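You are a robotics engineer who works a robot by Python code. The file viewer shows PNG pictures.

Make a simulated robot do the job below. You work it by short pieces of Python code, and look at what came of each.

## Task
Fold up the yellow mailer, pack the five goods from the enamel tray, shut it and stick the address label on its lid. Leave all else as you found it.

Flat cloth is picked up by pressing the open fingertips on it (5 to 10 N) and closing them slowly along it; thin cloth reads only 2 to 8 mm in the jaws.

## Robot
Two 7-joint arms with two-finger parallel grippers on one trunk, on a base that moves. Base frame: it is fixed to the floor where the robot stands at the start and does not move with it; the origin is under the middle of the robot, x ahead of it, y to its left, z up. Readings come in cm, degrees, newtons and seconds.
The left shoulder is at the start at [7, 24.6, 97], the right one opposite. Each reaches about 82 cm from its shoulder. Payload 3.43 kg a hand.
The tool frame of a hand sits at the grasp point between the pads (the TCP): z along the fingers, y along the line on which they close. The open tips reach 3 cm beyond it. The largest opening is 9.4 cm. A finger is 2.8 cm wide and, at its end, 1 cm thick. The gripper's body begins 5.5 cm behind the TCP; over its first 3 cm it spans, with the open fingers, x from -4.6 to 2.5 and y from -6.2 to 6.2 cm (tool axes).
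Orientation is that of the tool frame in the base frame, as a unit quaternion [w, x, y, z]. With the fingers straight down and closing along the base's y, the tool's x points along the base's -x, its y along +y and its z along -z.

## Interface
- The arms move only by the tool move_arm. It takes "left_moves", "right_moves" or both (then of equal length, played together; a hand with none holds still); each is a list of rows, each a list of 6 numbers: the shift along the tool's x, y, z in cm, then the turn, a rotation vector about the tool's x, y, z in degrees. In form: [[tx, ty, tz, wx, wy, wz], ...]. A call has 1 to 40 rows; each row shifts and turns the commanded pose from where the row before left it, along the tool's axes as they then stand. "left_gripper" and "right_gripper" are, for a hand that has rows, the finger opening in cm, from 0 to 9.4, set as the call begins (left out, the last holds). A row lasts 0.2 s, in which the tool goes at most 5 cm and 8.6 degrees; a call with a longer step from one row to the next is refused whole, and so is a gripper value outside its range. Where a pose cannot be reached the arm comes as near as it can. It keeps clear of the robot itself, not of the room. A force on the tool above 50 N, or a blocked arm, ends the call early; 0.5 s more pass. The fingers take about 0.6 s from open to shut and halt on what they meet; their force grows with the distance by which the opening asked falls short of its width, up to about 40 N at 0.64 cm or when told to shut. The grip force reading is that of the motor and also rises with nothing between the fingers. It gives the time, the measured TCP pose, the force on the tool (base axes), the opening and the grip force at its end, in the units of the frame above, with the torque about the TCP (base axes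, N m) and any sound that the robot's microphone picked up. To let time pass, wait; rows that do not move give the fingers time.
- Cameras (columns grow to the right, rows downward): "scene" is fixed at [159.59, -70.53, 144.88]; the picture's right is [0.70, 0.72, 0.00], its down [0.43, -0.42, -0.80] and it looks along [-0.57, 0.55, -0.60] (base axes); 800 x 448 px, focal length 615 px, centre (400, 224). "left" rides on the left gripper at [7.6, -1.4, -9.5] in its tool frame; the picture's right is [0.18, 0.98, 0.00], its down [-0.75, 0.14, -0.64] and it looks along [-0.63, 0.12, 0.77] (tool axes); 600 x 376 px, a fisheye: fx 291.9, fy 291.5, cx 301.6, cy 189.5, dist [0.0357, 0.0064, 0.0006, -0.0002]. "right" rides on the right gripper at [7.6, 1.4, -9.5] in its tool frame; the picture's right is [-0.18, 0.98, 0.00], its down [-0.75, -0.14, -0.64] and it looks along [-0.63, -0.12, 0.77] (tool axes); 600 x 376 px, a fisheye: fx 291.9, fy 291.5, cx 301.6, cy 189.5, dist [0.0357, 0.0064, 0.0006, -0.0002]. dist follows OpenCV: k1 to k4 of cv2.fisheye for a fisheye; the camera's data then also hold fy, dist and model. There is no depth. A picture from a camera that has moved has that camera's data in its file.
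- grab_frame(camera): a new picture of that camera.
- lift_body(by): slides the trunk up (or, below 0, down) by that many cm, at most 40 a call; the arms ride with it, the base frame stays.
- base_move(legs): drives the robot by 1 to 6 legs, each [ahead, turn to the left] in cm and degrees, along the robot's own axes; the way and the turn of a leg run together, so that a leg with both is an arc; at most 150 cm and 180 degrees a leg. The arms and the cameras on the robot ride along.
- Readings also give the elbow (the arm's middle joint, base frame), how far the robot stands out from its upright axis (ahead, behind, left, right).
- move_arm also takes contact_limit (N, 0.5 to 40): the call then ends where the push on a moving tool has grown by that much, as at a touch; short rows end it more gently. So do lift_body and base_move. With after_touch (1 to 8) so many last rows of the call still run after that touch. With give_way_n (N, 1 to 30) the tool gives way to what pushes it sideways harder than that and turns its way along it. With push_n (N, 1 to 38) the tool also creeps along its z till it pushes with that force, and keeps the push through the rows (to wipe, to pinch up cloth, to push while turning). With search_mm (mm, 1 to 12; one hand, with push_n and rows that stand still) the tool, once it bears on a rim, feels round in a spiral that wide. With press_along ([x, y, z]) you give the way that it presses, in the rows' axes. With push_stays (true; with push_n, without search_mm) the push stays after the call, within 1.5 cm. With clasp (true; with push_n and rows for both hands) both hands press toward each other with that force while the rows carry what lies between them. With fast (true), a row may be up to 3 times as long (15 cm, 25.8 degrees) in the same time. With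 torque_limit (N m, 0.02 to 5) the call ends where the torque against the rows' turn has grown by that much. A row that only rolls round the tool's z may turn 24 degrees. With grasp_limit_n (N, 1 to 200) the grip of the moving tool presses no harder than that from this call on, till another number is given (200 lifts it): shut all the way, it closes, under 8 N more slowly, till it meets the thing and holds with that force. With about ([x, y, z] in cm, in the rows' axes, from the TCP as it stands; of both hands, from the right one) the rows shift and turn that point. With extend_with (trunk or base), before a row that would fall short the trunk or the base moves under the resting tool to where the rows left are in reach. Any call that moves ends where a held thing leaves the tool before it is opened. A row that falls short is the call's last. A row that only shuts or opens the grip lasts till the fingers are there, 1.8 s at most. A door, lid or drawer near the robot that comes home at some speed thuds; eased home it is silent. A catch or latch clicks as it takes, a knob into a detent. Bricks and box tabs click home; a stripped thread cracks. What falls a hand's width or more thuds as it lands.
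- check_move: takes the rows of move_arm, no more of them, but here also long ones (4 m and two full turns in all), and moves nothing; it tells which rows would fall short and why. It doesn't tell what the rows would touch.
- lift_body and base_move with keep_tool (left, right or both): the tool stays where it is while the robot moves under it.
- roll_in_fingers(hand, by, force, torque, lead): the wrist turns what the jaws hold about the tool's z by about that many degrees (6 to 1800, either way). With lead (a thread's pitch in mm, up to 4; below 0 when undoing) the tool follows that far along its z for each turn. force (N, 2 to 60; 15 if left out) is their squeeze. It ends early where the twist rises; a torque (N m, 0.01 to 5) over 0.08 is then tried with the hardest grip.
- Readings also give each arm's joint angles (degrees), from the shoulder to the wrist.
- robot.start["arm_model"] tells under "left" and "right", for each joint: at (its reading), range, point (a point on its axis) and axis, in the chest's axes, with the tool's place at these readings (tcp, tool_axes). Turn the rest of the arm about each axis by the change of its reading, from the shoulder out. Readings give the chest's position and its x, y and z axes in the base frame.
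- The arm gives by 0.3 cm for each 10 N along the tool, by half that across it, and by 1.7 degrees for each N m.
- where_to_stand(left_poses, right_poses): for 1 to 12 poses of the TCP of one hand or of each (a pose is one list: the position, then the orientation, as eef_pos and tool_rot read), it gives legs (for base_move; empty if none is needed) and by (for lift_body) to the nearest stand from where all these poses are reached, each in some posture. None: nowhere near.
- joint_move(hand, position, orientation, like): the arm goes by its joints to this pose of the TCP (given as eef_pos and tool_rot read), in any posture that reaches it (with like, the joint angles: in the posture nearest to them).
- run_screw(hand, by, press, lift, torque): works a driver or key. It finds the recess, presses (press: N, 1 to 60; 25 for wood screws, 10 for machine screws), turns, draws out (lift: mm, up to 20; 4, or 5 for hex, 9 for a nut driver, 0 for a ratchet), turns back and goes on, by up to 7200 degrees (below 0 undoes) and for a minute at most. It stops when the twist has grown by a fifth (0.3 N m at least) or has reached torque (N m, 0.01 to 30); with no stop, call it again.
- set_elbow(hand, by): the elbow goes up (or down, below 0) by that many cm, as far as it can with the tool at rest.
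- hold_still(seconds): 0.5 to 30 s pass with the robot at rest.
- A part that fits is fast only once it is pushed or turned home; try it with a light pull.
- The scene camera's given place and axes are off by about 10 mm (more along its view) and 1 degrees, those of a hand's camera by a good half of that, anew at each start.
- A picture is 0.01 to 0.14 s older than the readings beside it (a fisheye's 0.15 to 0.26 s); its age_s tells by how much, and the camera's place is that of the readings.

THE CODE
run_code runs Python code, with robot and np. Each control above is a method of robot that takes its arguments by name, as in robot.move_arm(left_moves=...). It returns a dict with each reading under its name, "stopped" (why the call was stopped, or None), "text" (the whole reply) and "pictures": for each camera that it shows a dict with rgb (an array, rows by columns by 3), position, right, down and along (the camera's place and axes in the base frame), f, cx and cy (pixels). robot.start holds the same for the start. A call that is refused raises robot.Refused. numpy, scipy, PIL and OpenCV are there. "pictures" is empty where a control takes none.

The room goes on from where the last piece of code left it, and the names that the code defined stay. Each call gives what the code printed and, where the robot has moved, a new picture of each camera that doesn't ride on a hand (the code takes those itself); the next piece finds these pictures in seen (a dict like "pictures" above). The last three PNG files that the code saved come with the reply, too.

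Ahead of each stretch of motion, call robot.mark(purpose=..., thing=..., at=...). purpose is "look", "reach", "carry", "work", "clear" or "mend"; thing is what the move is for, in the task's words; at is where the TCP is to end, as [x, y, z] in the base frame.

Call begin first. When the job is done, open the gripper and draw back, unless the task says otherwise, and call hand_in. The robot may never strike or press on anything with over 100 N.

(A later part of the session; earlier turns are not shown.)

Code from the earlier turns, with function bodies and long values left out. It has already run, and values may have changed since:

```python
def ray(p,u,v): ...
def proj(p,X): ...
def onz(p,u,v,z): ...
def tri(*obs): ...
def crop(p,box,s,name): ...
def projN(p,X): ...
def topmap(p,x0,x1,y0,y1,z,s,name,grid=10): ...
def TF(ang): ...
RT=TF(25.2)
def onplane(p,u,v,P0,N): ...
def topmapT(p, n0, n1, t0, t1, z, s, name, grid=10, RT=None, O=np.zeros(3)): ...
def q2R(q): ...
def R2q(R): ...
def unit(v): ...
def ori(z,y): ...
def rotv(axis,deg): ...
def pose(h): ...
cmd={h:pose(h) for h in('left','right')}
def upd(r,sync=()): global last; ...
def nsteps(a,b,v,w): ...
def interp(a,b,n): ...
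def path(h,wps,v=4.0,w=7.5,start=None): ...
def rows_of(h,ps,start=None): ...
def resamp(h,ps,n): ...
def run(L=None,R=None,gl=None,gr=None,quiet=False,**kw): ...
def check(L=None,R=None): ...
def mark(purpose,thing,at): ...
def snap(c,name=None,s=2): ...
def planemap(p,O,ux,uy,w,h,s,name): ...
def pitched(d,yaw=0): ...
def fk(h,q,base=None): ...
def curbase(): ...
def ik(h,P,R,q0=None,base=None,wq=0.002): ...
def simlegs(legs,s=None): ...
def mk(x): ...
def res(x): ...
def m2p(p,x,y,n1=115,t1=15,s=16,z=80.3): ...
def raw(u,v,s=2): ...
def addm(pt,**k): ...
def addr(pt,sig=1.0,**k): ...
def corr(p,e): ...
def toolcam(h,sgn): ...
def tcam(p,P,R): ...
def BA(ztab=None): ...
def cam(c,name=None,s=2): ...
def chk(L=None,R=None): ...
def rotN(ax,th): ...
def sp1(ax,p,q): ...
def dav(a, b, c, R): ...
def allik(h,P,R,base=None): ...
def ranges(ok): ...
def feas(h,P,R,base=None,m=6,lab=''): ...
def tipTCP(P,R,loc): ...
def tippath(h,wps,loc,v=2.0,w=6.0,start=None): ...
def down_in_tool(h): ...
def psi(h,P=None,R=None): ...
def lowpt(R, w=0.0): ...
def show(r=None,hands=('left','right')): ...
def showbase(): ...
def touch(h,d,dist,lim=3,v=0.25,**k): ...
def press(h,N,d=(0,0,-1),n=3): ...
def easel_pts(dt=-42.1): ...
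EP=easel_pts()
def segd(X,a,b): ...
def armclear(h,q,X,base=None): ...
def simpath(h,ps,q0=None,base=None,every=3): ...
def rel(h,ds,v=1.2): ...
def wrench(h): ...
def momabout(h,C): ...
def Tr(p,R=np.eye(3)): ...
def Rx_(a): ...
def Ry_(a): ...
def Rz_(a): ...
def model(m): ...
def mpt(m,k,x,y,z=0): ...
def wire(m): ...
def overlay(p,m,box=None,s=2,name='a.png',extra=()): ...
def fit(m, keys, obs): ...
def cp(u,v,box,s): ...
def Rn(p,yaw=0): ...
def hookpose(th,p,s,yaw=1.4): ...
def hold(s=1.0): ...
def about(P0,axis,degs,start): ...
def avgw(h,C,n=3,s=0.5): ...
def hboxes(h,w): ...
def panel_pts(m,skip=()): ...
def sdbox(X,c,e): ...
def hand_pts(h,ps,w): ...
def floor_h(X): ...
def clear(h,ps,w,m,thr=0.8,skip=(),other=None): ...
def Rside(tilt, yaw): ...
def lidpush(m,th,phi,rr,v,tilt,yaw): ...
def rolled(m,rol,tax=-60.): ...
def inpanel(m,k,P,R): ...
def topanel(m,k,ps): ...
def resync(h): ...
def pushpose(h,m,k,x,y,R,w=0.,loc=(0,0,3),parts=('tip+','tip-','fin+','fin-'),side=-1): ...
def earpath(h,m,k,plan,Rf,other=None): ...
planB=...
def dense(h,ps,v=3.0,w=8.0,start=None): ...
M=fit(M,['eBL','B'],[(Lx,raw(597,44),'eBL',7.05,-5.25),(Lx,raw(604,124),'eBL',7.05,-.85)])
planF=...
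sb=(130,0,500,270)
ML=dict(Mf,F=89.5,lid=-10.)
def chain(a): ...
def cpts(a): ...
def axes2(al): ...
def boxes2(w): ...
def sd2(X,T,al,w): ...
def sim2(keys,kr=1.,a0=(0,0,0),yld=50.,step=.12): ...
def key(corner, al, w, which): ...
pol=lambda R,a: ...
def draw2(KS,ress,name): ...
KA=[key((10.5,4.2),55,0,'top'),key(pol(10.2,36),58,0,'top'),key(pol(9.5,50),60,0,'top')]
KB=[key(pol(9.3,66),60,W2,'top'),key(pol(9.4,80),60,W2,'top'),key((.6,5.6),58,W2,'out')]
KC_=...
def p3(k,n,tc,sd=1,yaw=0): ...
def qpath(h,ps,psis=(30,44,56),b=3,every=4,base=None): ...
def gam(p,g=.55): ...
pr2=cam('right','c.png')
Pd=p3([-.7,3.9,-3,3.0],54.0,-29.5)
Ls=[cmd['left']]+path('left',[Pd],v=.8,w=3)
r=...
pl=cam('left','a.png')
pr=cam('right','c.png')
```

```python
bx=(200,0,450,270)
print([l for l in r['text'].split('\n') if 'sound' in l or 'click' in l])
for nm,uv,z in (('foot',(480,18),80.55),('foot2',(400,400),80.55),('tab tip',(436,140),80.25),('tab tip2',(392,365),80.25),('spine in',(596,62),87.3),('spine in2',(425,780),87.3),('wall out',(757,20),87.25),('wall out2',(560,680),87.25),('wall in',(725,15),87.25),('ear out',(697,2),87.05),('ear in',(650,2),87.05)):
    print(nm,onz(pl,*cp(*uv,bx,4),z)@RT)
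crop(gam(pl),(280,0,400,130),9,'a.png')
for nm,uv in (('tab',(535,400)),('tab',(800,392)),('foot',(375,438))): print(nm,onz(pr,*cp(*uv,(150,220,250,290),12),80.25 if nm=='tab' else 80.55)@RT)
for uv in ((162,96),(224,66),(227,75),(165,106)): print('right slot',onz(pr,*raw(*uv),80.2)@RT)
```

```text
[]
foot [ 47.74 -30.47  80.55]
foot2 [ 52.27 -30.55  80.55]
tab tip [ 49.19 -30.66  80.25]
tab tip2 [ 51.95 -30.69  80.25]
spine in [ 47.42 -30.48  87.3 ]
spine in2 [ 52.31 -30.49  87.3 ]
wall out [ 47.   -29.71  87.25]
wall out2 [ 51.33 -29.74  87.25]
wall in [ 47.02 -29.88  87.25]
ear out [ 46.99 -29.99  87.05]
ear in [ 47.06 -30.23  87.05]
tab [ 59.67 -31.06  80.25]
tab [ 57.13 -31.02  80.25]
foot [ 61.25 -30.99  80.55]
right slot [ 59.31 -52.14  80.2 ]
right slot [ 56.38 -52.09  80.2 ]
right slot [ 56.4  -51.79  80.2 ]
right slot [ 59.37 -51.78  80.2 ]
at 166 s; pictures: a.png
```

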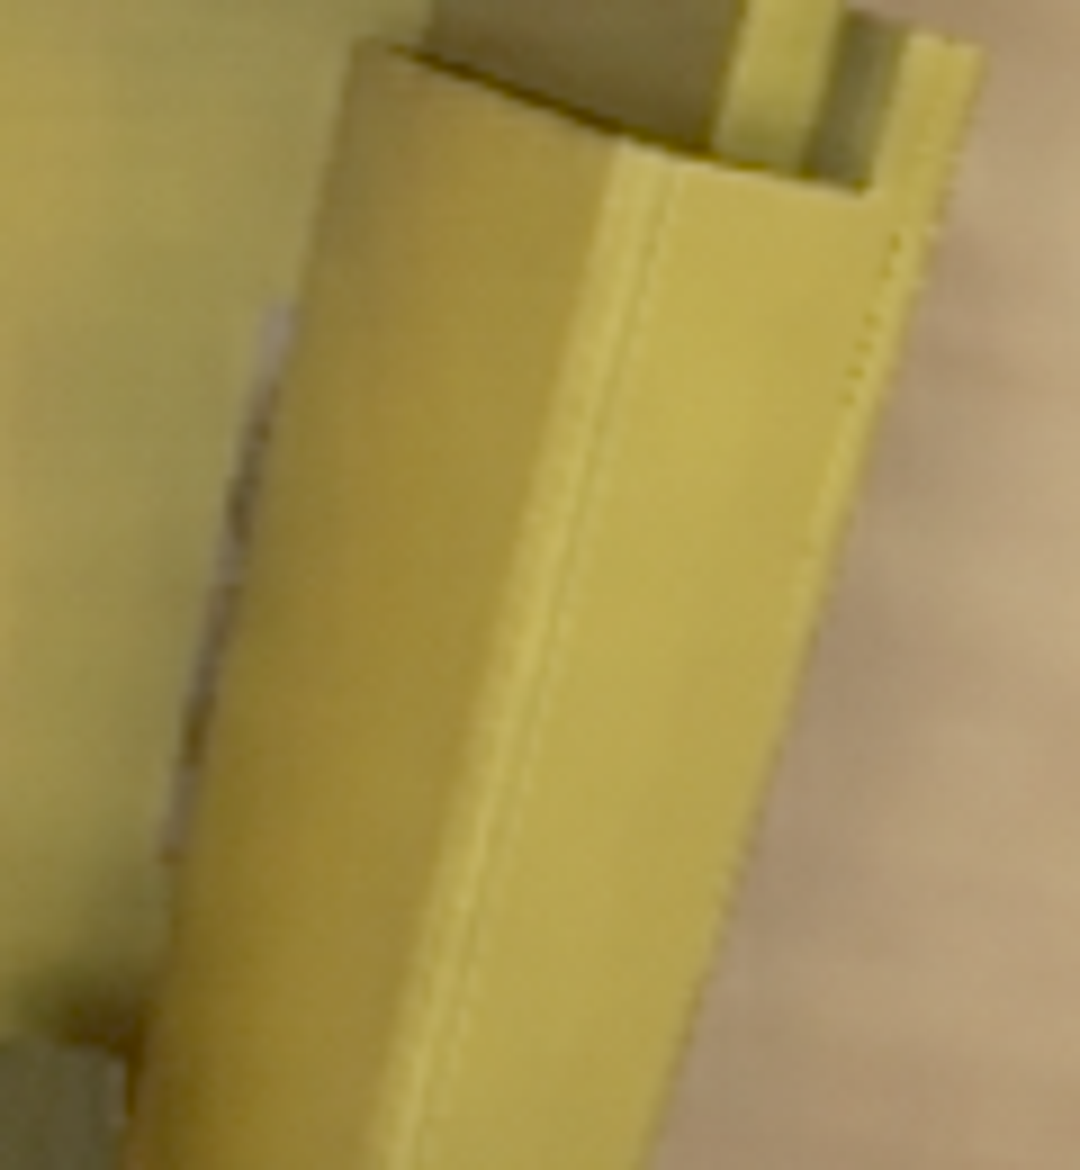

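```python
Pd=p3([0,3.95,-10.5,2.2],54.1,-29.88)
Ls=path('left',[Pd],v=.8,w=3)
print(chk(Ls), clear('left',Pd,2.2,dict(M,t=-41.15,sL=90,pL=90,iL=90,B=90,eFL=90,eBL=90),other=('right',pose('right'),.2)))
mark('work','left inner flap of the mailer',Pd[0])
r=run(L=Ls,gl=2.3,contact_limit=15)
if not r['stopped']:
    r=run(L=[cmd['left']]*3,gl=0,grasp_limit_n=20)
pl=cam('left','a.png'); pr=cam('right','c.png')
crop(gam(pl),(200,0,450,270),4,'a.png'); crop(pr,(150,220,250,290),12,'b.png')
```

```text
every row is in reach tip-|iL:-0.2 fin-|iL:-0.0 fin+|sL:0.0 fin+|pL:0.1 tip-|eBL:0.3 tip-|eFL:0.3 fin+|eFL:0.5 wrist|OTHER:0.5 tip-|base:0.5 fin-|eBL:0.6 fin-|eFL:0.6 tip-|sL:0.6 fin+|eBL:0.6 tip-|table:0.7
t=167.2 stopped: 
  left p [ 54.08 -29.86  84.23] z [ 0.    0.17 -0.98] y [0.   0.98 0.17] F [-1.77 -0.94  3.  ] M [-0.3   0.09  0.  ] w 2.33 g 5.3 err [-0.02  0.02  0.18] q [142, -14, 25, 119, -21, -33, 62]
  right p [ 46.43 -43.61  87.55] z [ 0.06 -0.   -1.  ] y [-1.    0.   -0.06] F [1.17 1.55 5.6 ] M [-0.13 -0.06 -0.12] w 0.23 g 40.0 err [-0.13  0.11  0.21] q [131, 8, 50, 131, -62, -50, 28]
t=167.9 stopped: 
  left p [ 54.09 -29.78  84.25] z [ 0.    0.16 -0.99] y [0.   0.99 0.16] F [-2.03  0.62  6.4 ] M [-0.84  0.49 -0.07] w 1.94 g 17.0 err [-0.01  0.1   0.2 ] q [142, -14, 24, 119, -22, -32, 62]
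  right p [ 46.42 -43.65  87.54] z [ 0.06  0.   -1.  ] y [-1.    0.   -0.06] F [0.97 0.43 4.8 ] M [-0.27 -0.03 -0.11] w 0.23 g 39.7 err [-0.14  0.07  0.2 ] q [131, 8, 50, 131, -63, -50, 28]
at 168 s; pictures: scene, c.png, a.png, b.png
```

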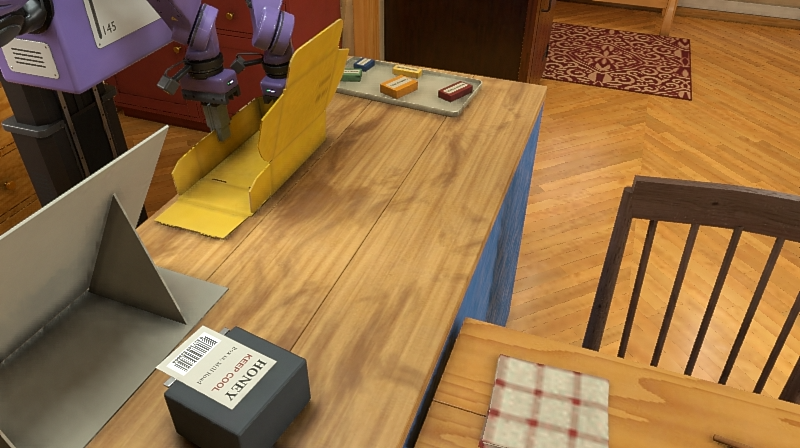

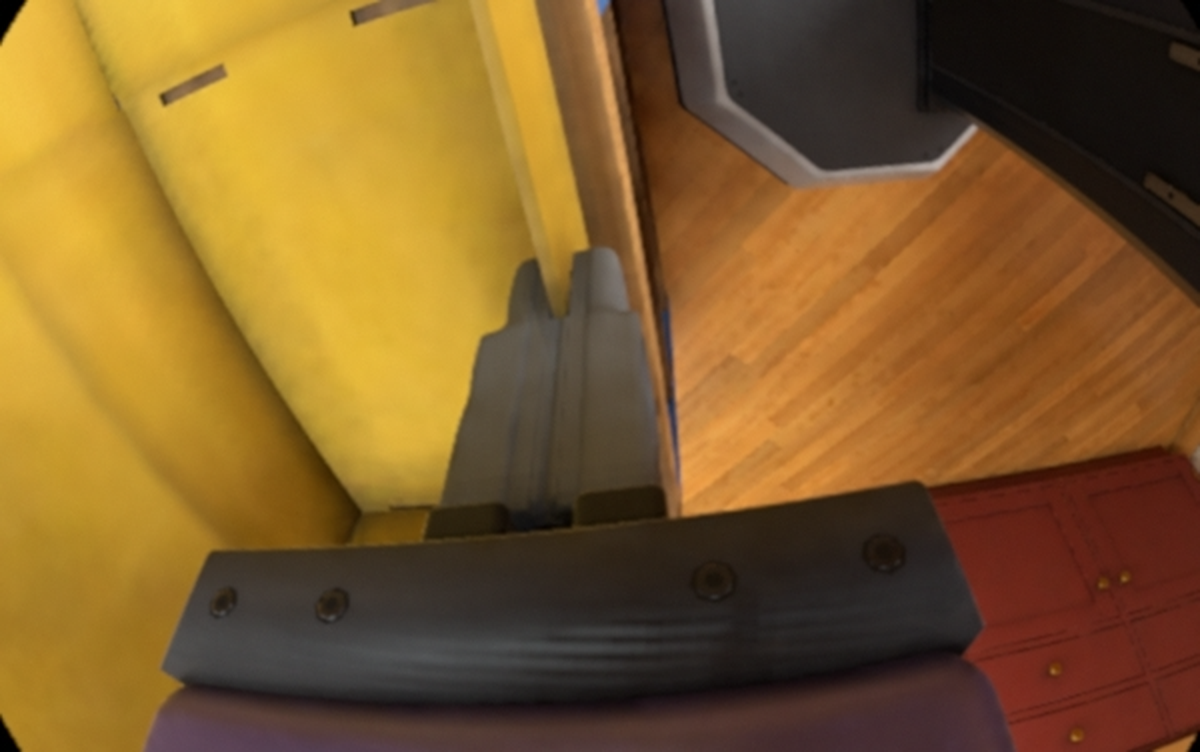

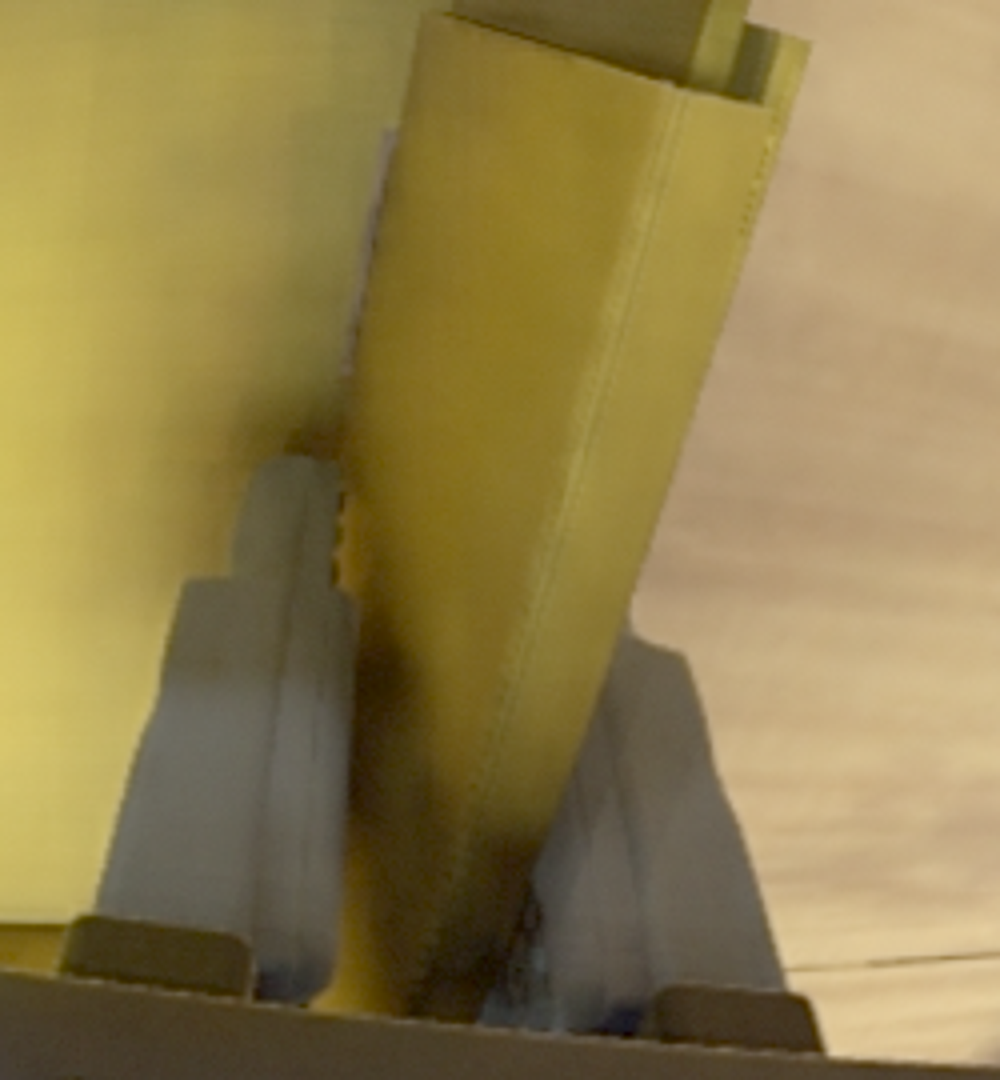

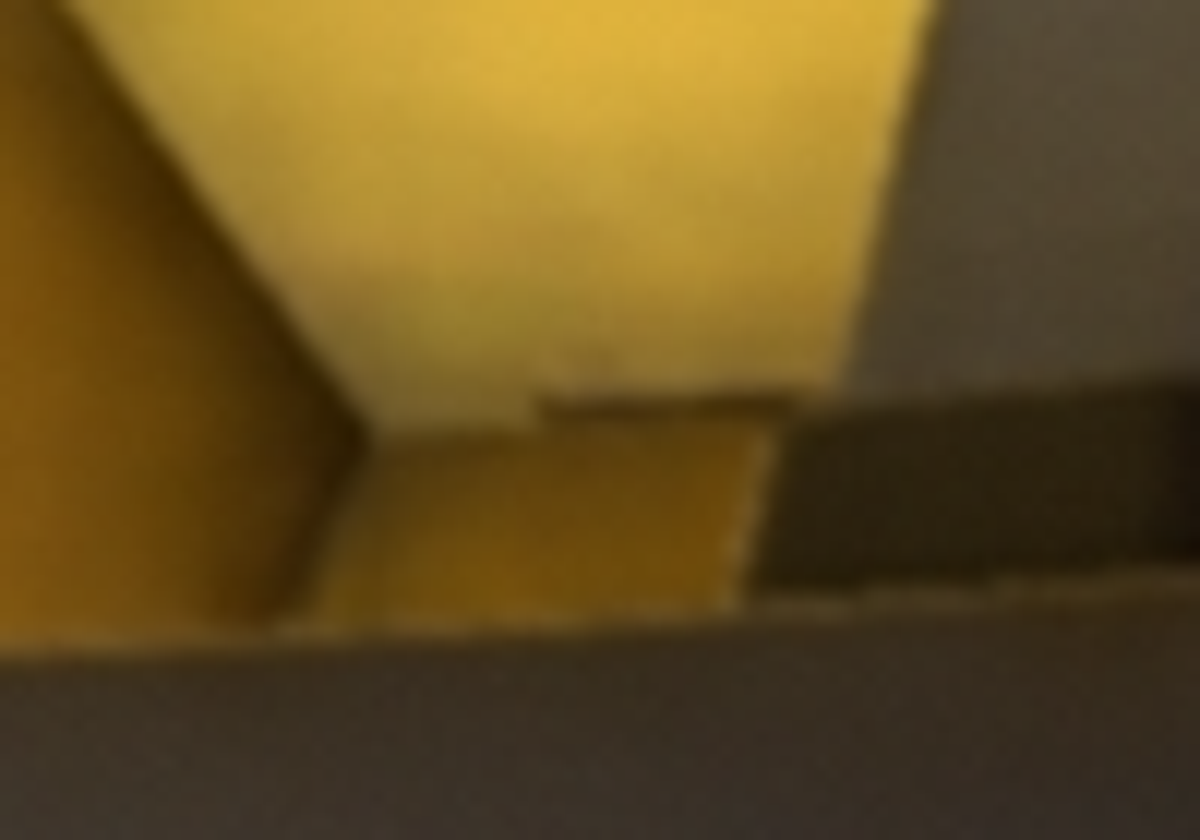

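```python
Pd=p3([0,4.1,0,3.2],54.2,-30.05)
Ls=path('left',[Pd],v=.8,w=4)
mark('work','left inner flap of the mailer',Pd[0])
r=run(L=Ls,gl=3.2)
pl=cam('left','a.png'); pr=cam('right','c.png')
crop(gam(pl),(200,0,450,270),4,'a.png'); crop(pr,(150,220,250,290),12,'b.png')
for nm,uv in ():pass
```

```text
t=169.5 stopped: 
  left p [ 54.12 -29.94  84.31] z [ 0.01  0.   -1.  ] y [0. 1. 0.] F [-0.43  1.2  -0.5 ] M [ 0.01 -0.   -0.01] w 3.21 g 0.0 err [-0.08  0.11  0.11] q [140, -5, 23, 122, -25, -25, 56]
  right p [ 46.42 -43.74  87.55] z [ 0.06  0.   -1.  ] y [-1.    0.   -0.06] F [-0.44 -0.23  7.5 ] M [ 0.04 -0.02 -0.01] w 0.23 g 40.1 err [-0.14 -0.02  0.21] q [131, 8, 50, 131, -62, -50, 27]
at 169 s; pictures: scene, c.png, a.png, b.png
```

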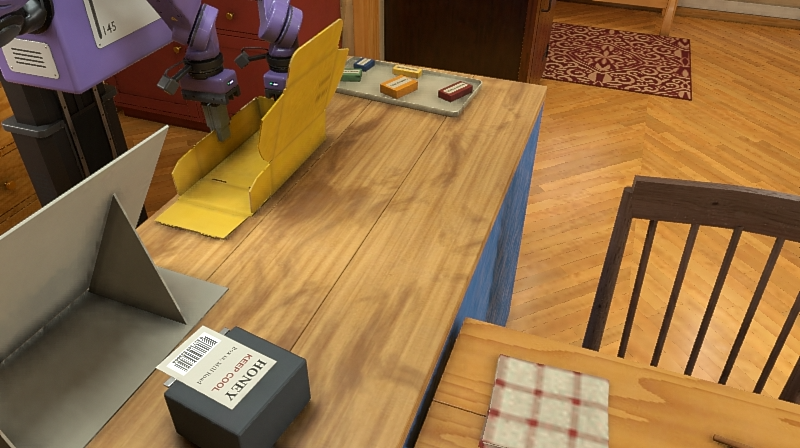

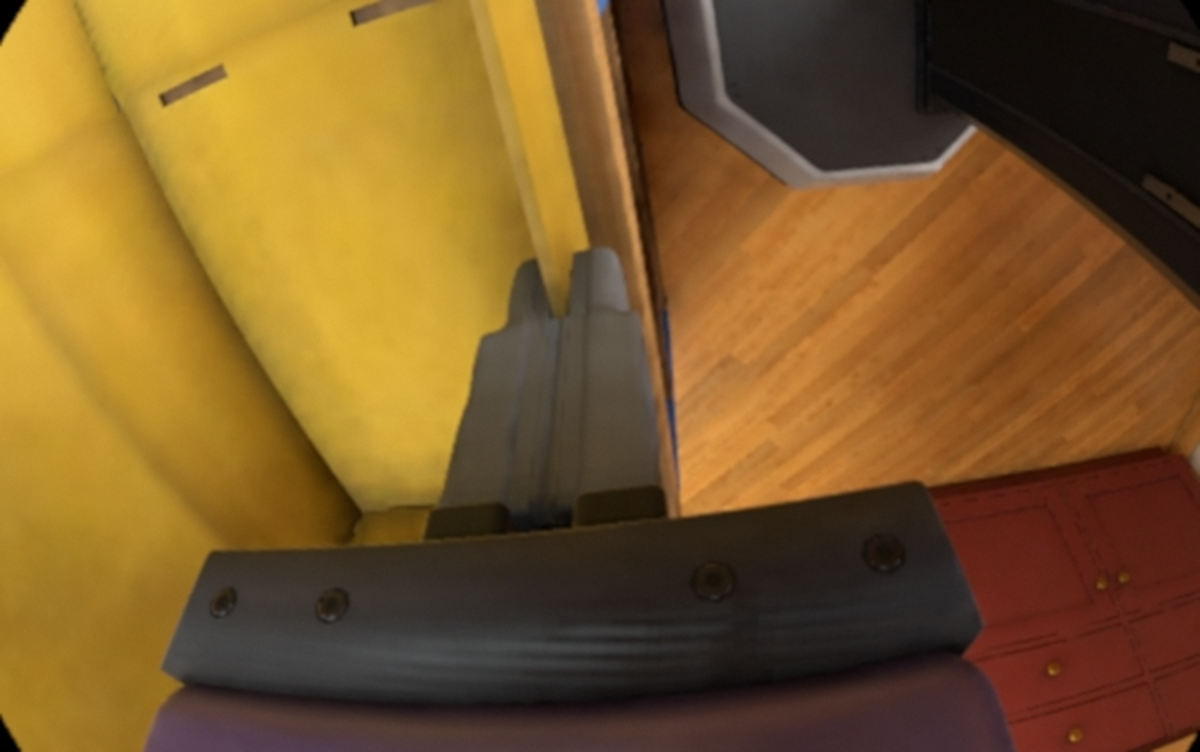

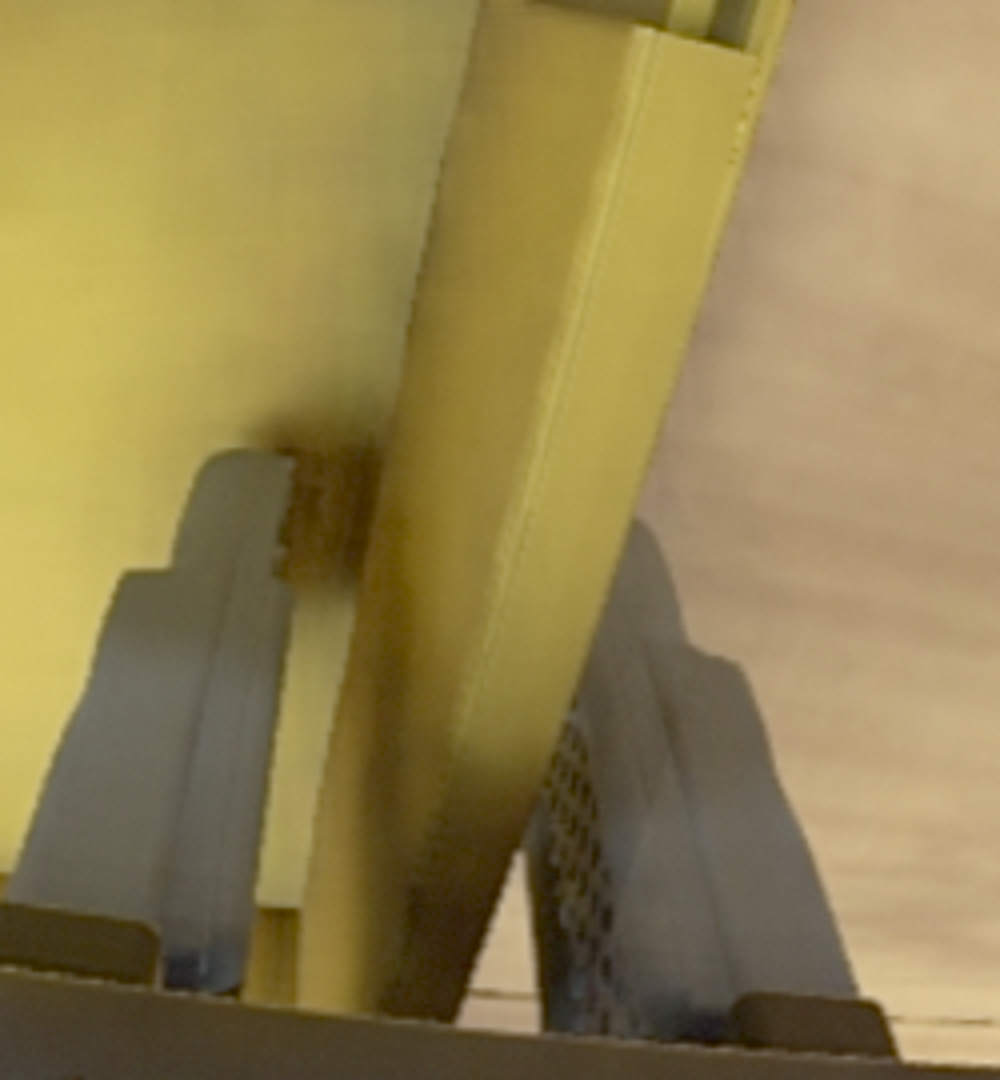

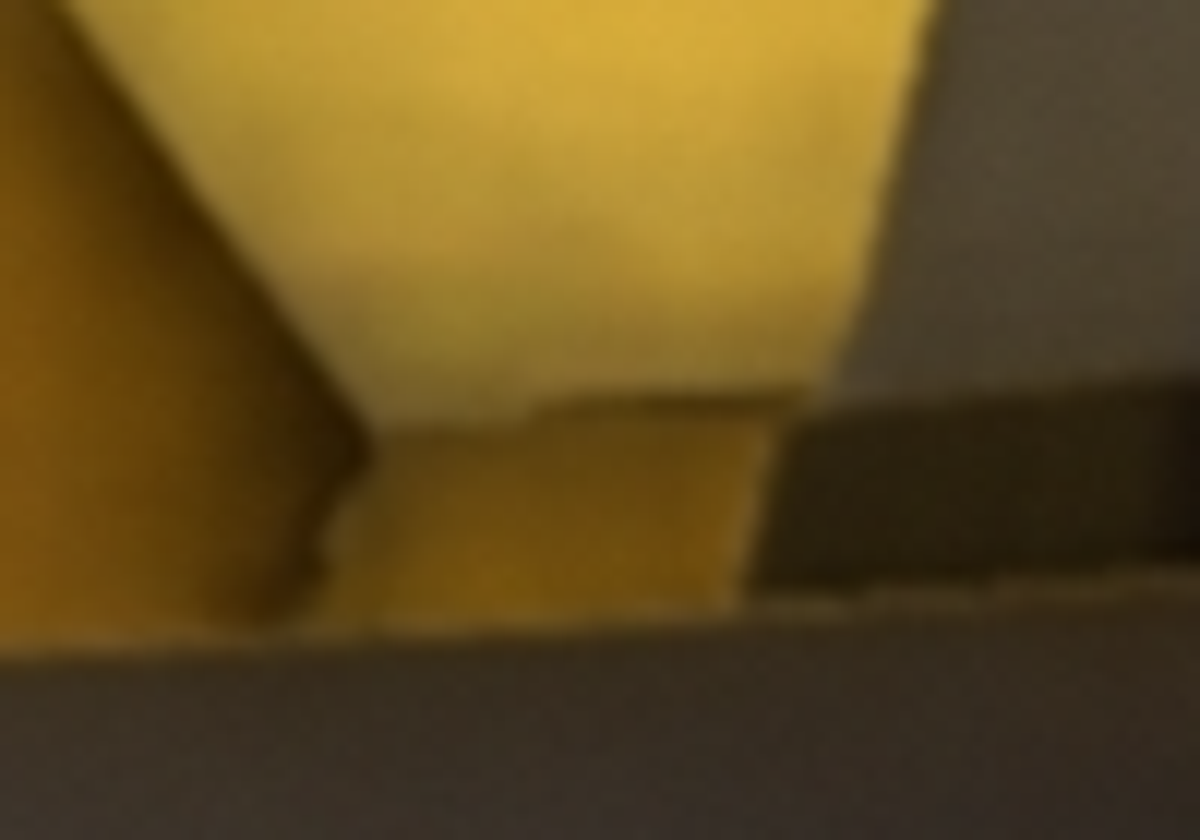

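```python
bx=(200,0,450,270)
for nm,uv,z in (('foot',(470,50),80.55),('foot2',(370,530),80.55),('foot3',(300,905),80.55),('spine in',(634,28),87.3),('spine in2',(440,790),87.3),('wall out',(792,0),87.25),('wall out2',(560,750),87.25)):
    print(nm,onz(pl,*cp(*uv,bx,4),z)@RT)
ps_=cam('scene','b.png'); crop(ps_,sb,4,'b.png')
M.update(n=54.3,t=-41.1,yaw=-0.5,F=87.,B=87.,lid=-9.,eFL=90.,eBL=90.,sL=89.,pL=90.,iL=90.)
overlay(ps_,M,sb,4,'b.png')
print(planB); print(planF)
print(EP.min(0),EP.max(0))
```

```text
foot [ 48.27 -30.55  80.55]
foot2 [ 54.25 -30.65  80.55]
foot3 [ 61.34 -30.74  80.55]
spine in [ 47.33 -30.21  87.3 ]
spine in2 [ 52.5  -30.22  87.3 ]
wall out [ 46.97 -29.44  87.25]
wall out2 [ 52.02 -29.45  87.25]
[(0, 5.0, 3.8, 45, 0), (15, 5.1, 3.8, 45, 3), (30, 5.1, 3.8, 45, 6), (45, 5.1, 3.8, 45, 10), (60, 5, 3.8, 45, 14), (75, 5, 3.8, 45, 18), (90, 5, 3.8, 46, 22), (105, 5, 3.8, 48, 25), (118, 5, 3.8, 50, 28), (128, 5, 3.8, 52, 30)]
[(0, 5.0, 3.8, 52, -5), (15, 5.1, 3.8, 52, -5), (30, 5.1, 3.8, 52, -5), (45, 5.1, 3.8, 52, -5), (60, 5, 3.8, 52, -5), (75, 5, 3.8, 52, -6), (90, 5, 3.8, 52, -8), (105, 5, 3.8, 54, -10), (118, 5, 3.8, 56, -13), (128, 5, 3.8, 58, -15)]
[  47.66 -118.1    80.2 ] [ 63.75 -76.2  106.4 ]
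at 169 s; pictures: b.png
```

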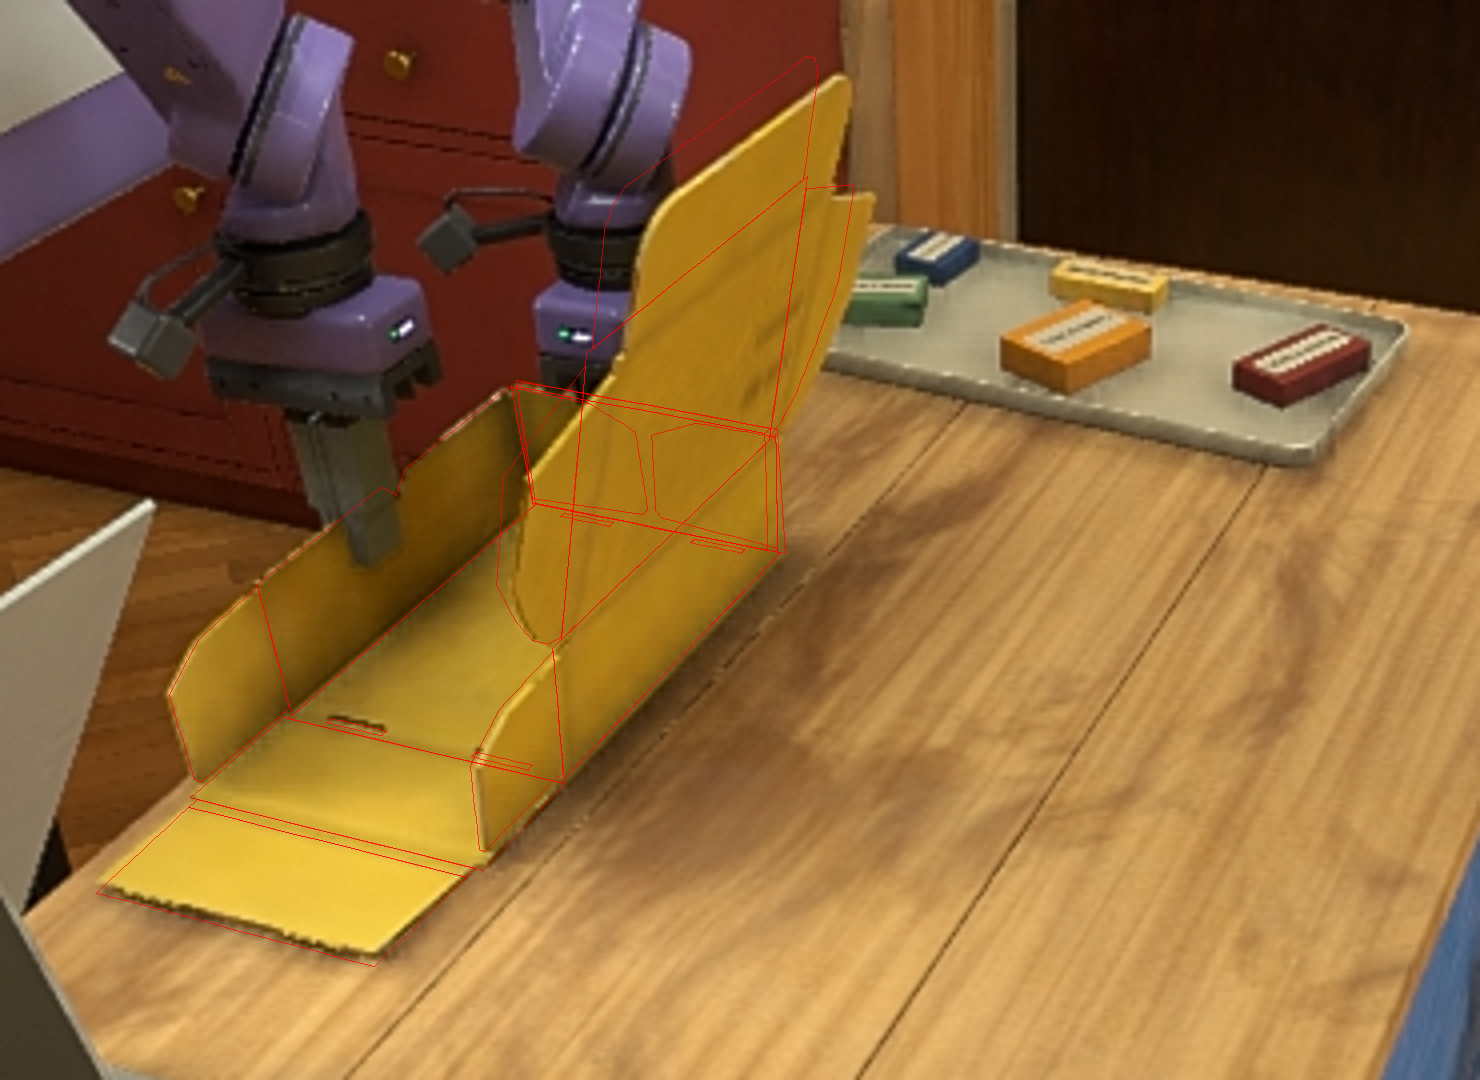

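```python
M.update(B=85.,lid=-12.,t=-41.0)
SH=np.array([0.7,16.0,0])
M2=dict(M,n=M['n']+SH[0],t=M['t']+SH[1])
Lh=(np.array([54.2,-30.05,84.1])+SH,cmd['left'][1]); oth=('left',Lh,1.2)
def Rr(tilt,yaw,az=0):  # right hand, leaning out to the right by tilt (azimuth az toward the robot), rolled from closing-along-n by yaw
    return Rz_(-az)@Rx_(tilt)@Rz_(az)@Rn(0,yaw)
print(Rr(30,0)[:,2],Rr(30,-90)[:,2],Rr(30,-90)[:,1],Rr(30,-90,30)[:,2])
planFR=[(0,4.9,3.8,0,0),(20,4.9,3.8,0,0),(40,4.9,3.8,0,0),(60,4.9,3.8,0,0),(80,4.9,3.8,0,0),(98,4.9,3.8,0,0),(114,4.9,3.8,0,0),(127,4.9,3.8,0,0)]
pFR=earpath('right',M2,'eFR',planFR,lambda a,b:Rr(8,0),other=oth)
M3=dict(M2,eFR=77.)
planBR=[(0,5.2,3.4,42,0),(15,5.1,3.5,42,-8),(30,5,3.6,42,-18),(45,4.8,3.8,42,-30),(60,4.6,3.8,42,-42),(75,4.6,3.8,42,-54),(90,4.6,3.8,43,-66),(105,4.7,3.8,44,-76),(118,4.8,3.8,45,-84),(128,4.8,3.8,45,-90)]
pBR=earpath('right',M3,'eBR',planBR,lambda a,b:Rr(a,b,-b*.15),other=oth)
tcR=M2['t']-11.3; nR=M2['n']-3.1
preR=p3(key((16.0,5.6),55,0,'top'),nR,tcR,-1)
for ps in [pFR[0],pFR[-1],pBR[0],pBR[4],pBR[-1],preR]+[p3(k,nR,tcR,-1) for k in (KA[0],KA[2],KB[2],KC_[3],[-.7,3.95,-2,3.6])]: feas('right',*ps,lab=str(ps[0]))
feas('left',*Lh,lab='left'); print(psi('left'),psi('right'))
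```

```text
[ 0.    0.5  -0.87] [ 0.    0.5  -0.87] [-0.    0.87  0.5 ] [ 0.25  0.43 -0.87]
0 [ 46.11 -41.24  86.9 ] tip-|eFR:-0.0 fin-|eFR:0.1 fin+|eFR:0.7 tip+|eFR:1.0 | lean: 
20 [ 47.6  -41.51  86.97] tip-|eFR:-0.0 fin-|eFR:0.1 fin+|eFR:0.7 tip+|eFR:0.9 | lean: 
40 [ 49.2  -41.28  87.06] tip-|eFR:-0.0 fin-|eFR:0.3 fin+|eFR:0.7 tip+|eFR:0.7 | lean: 
60 [ 50.78 -40.39  87.14] tip-|eFR:-0.0 tip+|eFR:0.5 fin-|eFR:0.6 fin+|eFR:0.7 | lean: 
80 [ 51.99 -38.86  87.2 ] tip-|eFR:-0.0 tip+|eFR:0.1 fin+|eFR:0.6 fin-|eFR:0.6 | lean: 
98 [ 52.54 -37.3   87.23] tip+|eFR:-0.0 tip-|eFR:0.1 fin+|eFR:0.4 fin-|eFR:0.6 | lean: 
114 [ 52.68 -36.05  87.24] tip+|eFR:-0.0 fin+|eFR:0.3 tip-|eFR:0.4 fin-|eFR:0.9 | lean: 
127 [ 52.48 -34.88  87.23] tip+|eFR:-0.0 fin+|eFR:0.3 tip-|eFR:0.6 fin-|eFR:1.0 | lean: 
0 [ 63.78 -43.28  85.69] tip+|eBR:-0.0 fin+|eBR:0.1 fin-|eBR:0.8 tip-|eBR:1.0 | lean: 
15 [ 62.27 -43.33  85.92] tip+|eBR:-0.0 fin+|eBR:0.3 tip-|eBR:0.9 | lean: 
30 [ 60.92 -43.03  86.14] tip+|eBR:-0.0 fin+|eBR:0.6 tip-|eBR:0.9 | lean: 
45 [ 59.71 -42.26  86.44] tip+|eBR:-0.0 tip-|eBR:0.8 fin+|eBR:1.0 | lean: 
60 [ 58.86 -41.41  86.51] tip+|eBR:-0.0 tip-|eBR:0.8 | lean: 
75 [ 58.05 -40.41  86.57] tip+|eBR:-0.0 tip-|eBR:0.7 | lean: 
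90 [ 57.52 -39.24  86.58] tip+|eBR:-0.0 tip-|eBR:0.6 | lean: 
105 [ 57.2  -38.09  86.57] tip+|eBR:-0.0 tip-|eBR:0.6 | lean: 
118 [ 57.27 -36.83  86.52] tip+|eBR:-0.0 tip-|eBR:0.3 | lean: 
128 [ 57.48 -36.08  86.5 ] tip+|eBR:-0.0 tip-|eBR:0.3 | lean: 
[ 46.11 -41.24  86.9 ]  | b2 psi 12..16,92..144 q[49, 27, 109, 130, 13, 127, 137] | b3 psi 8..144 q[74, 31, 88, 130, -77, -100, 42]
[ 52.48 -34.88  87.23]  | b2 psi 16..40,72..152 q[54, 15, 109, 110, 16, 125, 133] | b3 psi 16..152 q[76, 18, 91, 110, -73, -100, 34]
[ 63.78 -43.28  85.69]  | b2 psi -8..32,52..136 q[96, 41, 61, 104, 114, 36, 120] | b3 psi -8..136 q[83, 44, 77, 104, -59, -45, -32]
[ 58.86 -41.41  86.51]  | b2 psi -4..40,48..48,132..140 q[127, 15, 27, 118, -120, 14, 71] | b3 psi -4..140 q[86, 47, 73, 118, -81, -38, 29]
[ 57.48 -36.08  86.5 ]  | b2 psi 4..152 q[77, 40, 80, 119, 53, 41, -102] | b3 psi 4..40,52..152 q[72, 40, 85, 119, -105, -44, 97]
[ 51.9  -55.33  86.6 ]  | b2 psi -24..40,64..64 q[134, 13, -7, 129, -123, 62, 79] | b3 psi -24..92 q[88, 81, 62, 129, -39, -40, 21]
[ 51.9  -49.83  85.2 ]  | b2 psi -16..48,84..108 q[128, 27, 9, 129, -120, 37, 89] | b3 psi -16..108 q[86, 70, 61, 129, -49, -28, 28]
[ 51.9  -45.5   88.01]  | b2 psi -12..56,80..116 q[126, 33, 19, 130, -120, 30, 94] | b3 psi -12..116 q[90, 64, 60, 130, -43, -21, 25]
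[ 51.9  -38.49  88.82]  | b2 psi 0..140 q[114, 34, 39, 127, -108, 10, 96] | b3 psi 0..140 q[80, 51, 74, 127, -82, -22, 69]
[ 51.9  -35.88  86.83]  | b2 psi 24..156 q[74, 28, 90, 118, 49, 83, -112] | b3 psi 8..172 q[74, 28, 90, 118, -83, -83, 116]
[ 51.9  -35.6   84.05]  | b2 psi 24..136 q[71, 13, 90, 105, 33, 114, -124] | b3 psi 24..140 q[71, 13, 90, 105, -72, -114, 131]
left  | b2 psi -16..-12,12..100 q[136, 46, 18, 126, 85, 54, -140] | b3 psi -16..108 q[89, 71, 73, 126, -74, -90, 81]
(np.int64(3), 12) (np.int64(3), 40)
at 169 s; pictures: none, as the robot has not moved
```

```python
L0_=(np.array([54.2,-30.02,84.2]),cmd['left'][1])
Lh=(L0_[0]+SH,L0_[1])
up=(np.array([46.2,-43.7,91.3]),Rr(3,0))
Rs=[cmd['right']]*2+path('right',[up],v=2)+path('right',[((44.9,-41.9,91.0),Rr(8,0))],v=1,start=up)
sl=path('left',[(L0_[0]+SH*.12+[0,0,.25],None),(L0_[0]+SH*.88+[0,0,.25],None),Lh],v=3.2,start=L0_)
Ls=[L0_]*4+sl
Rs+=[Rs[-1]]*(len(Ls)-len(Rs))
print(len(Ls),chk(Ls,Rs))
mark('carry','mailer',Lh[0])
r=run(L=Ls,R=Rs,gl=0,gr=3.0,grasp_limit_n=200)
ps_=cam('scene','b.png'); pl=cam('left','a.png'); pr=cam('right','c.png')
sb=(170,0,540,270)
overlay(ps_,M2,sb,4,'b.png'); overlay(pl,M2,None,2,'a.png'); overlay(pr,M2,None,2,'c.png')
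```

```text
10 every row is in reach
t=172.6 stopped: 
  left p [ 54.86 -13.97  84.34] z [-0.  0. -1.] y [0. 1. 0.] F [-0.88 -0.47  0.8 ] M [ 0.03  0.01 -0.03] w 1.26 g 40.1 err [-0.04  0.05  0.14] q [144, 16, 3, 126, -36, -25, 37]
  right p [ 44.92 -41.91  90.97] z [ 0.    0.14 -0.99] y [-1.  0.  0.] F [-0.86  0.52  0.1 ] M [ 0.01 -0.    0.04] w 3.04 g 0.1 err [ 0.02 -0.01 -0.03] q [133, 15, 54, 134, -59, -47, 23]
at 173 s; pictures: scene, b.png, a.png, c.png
```

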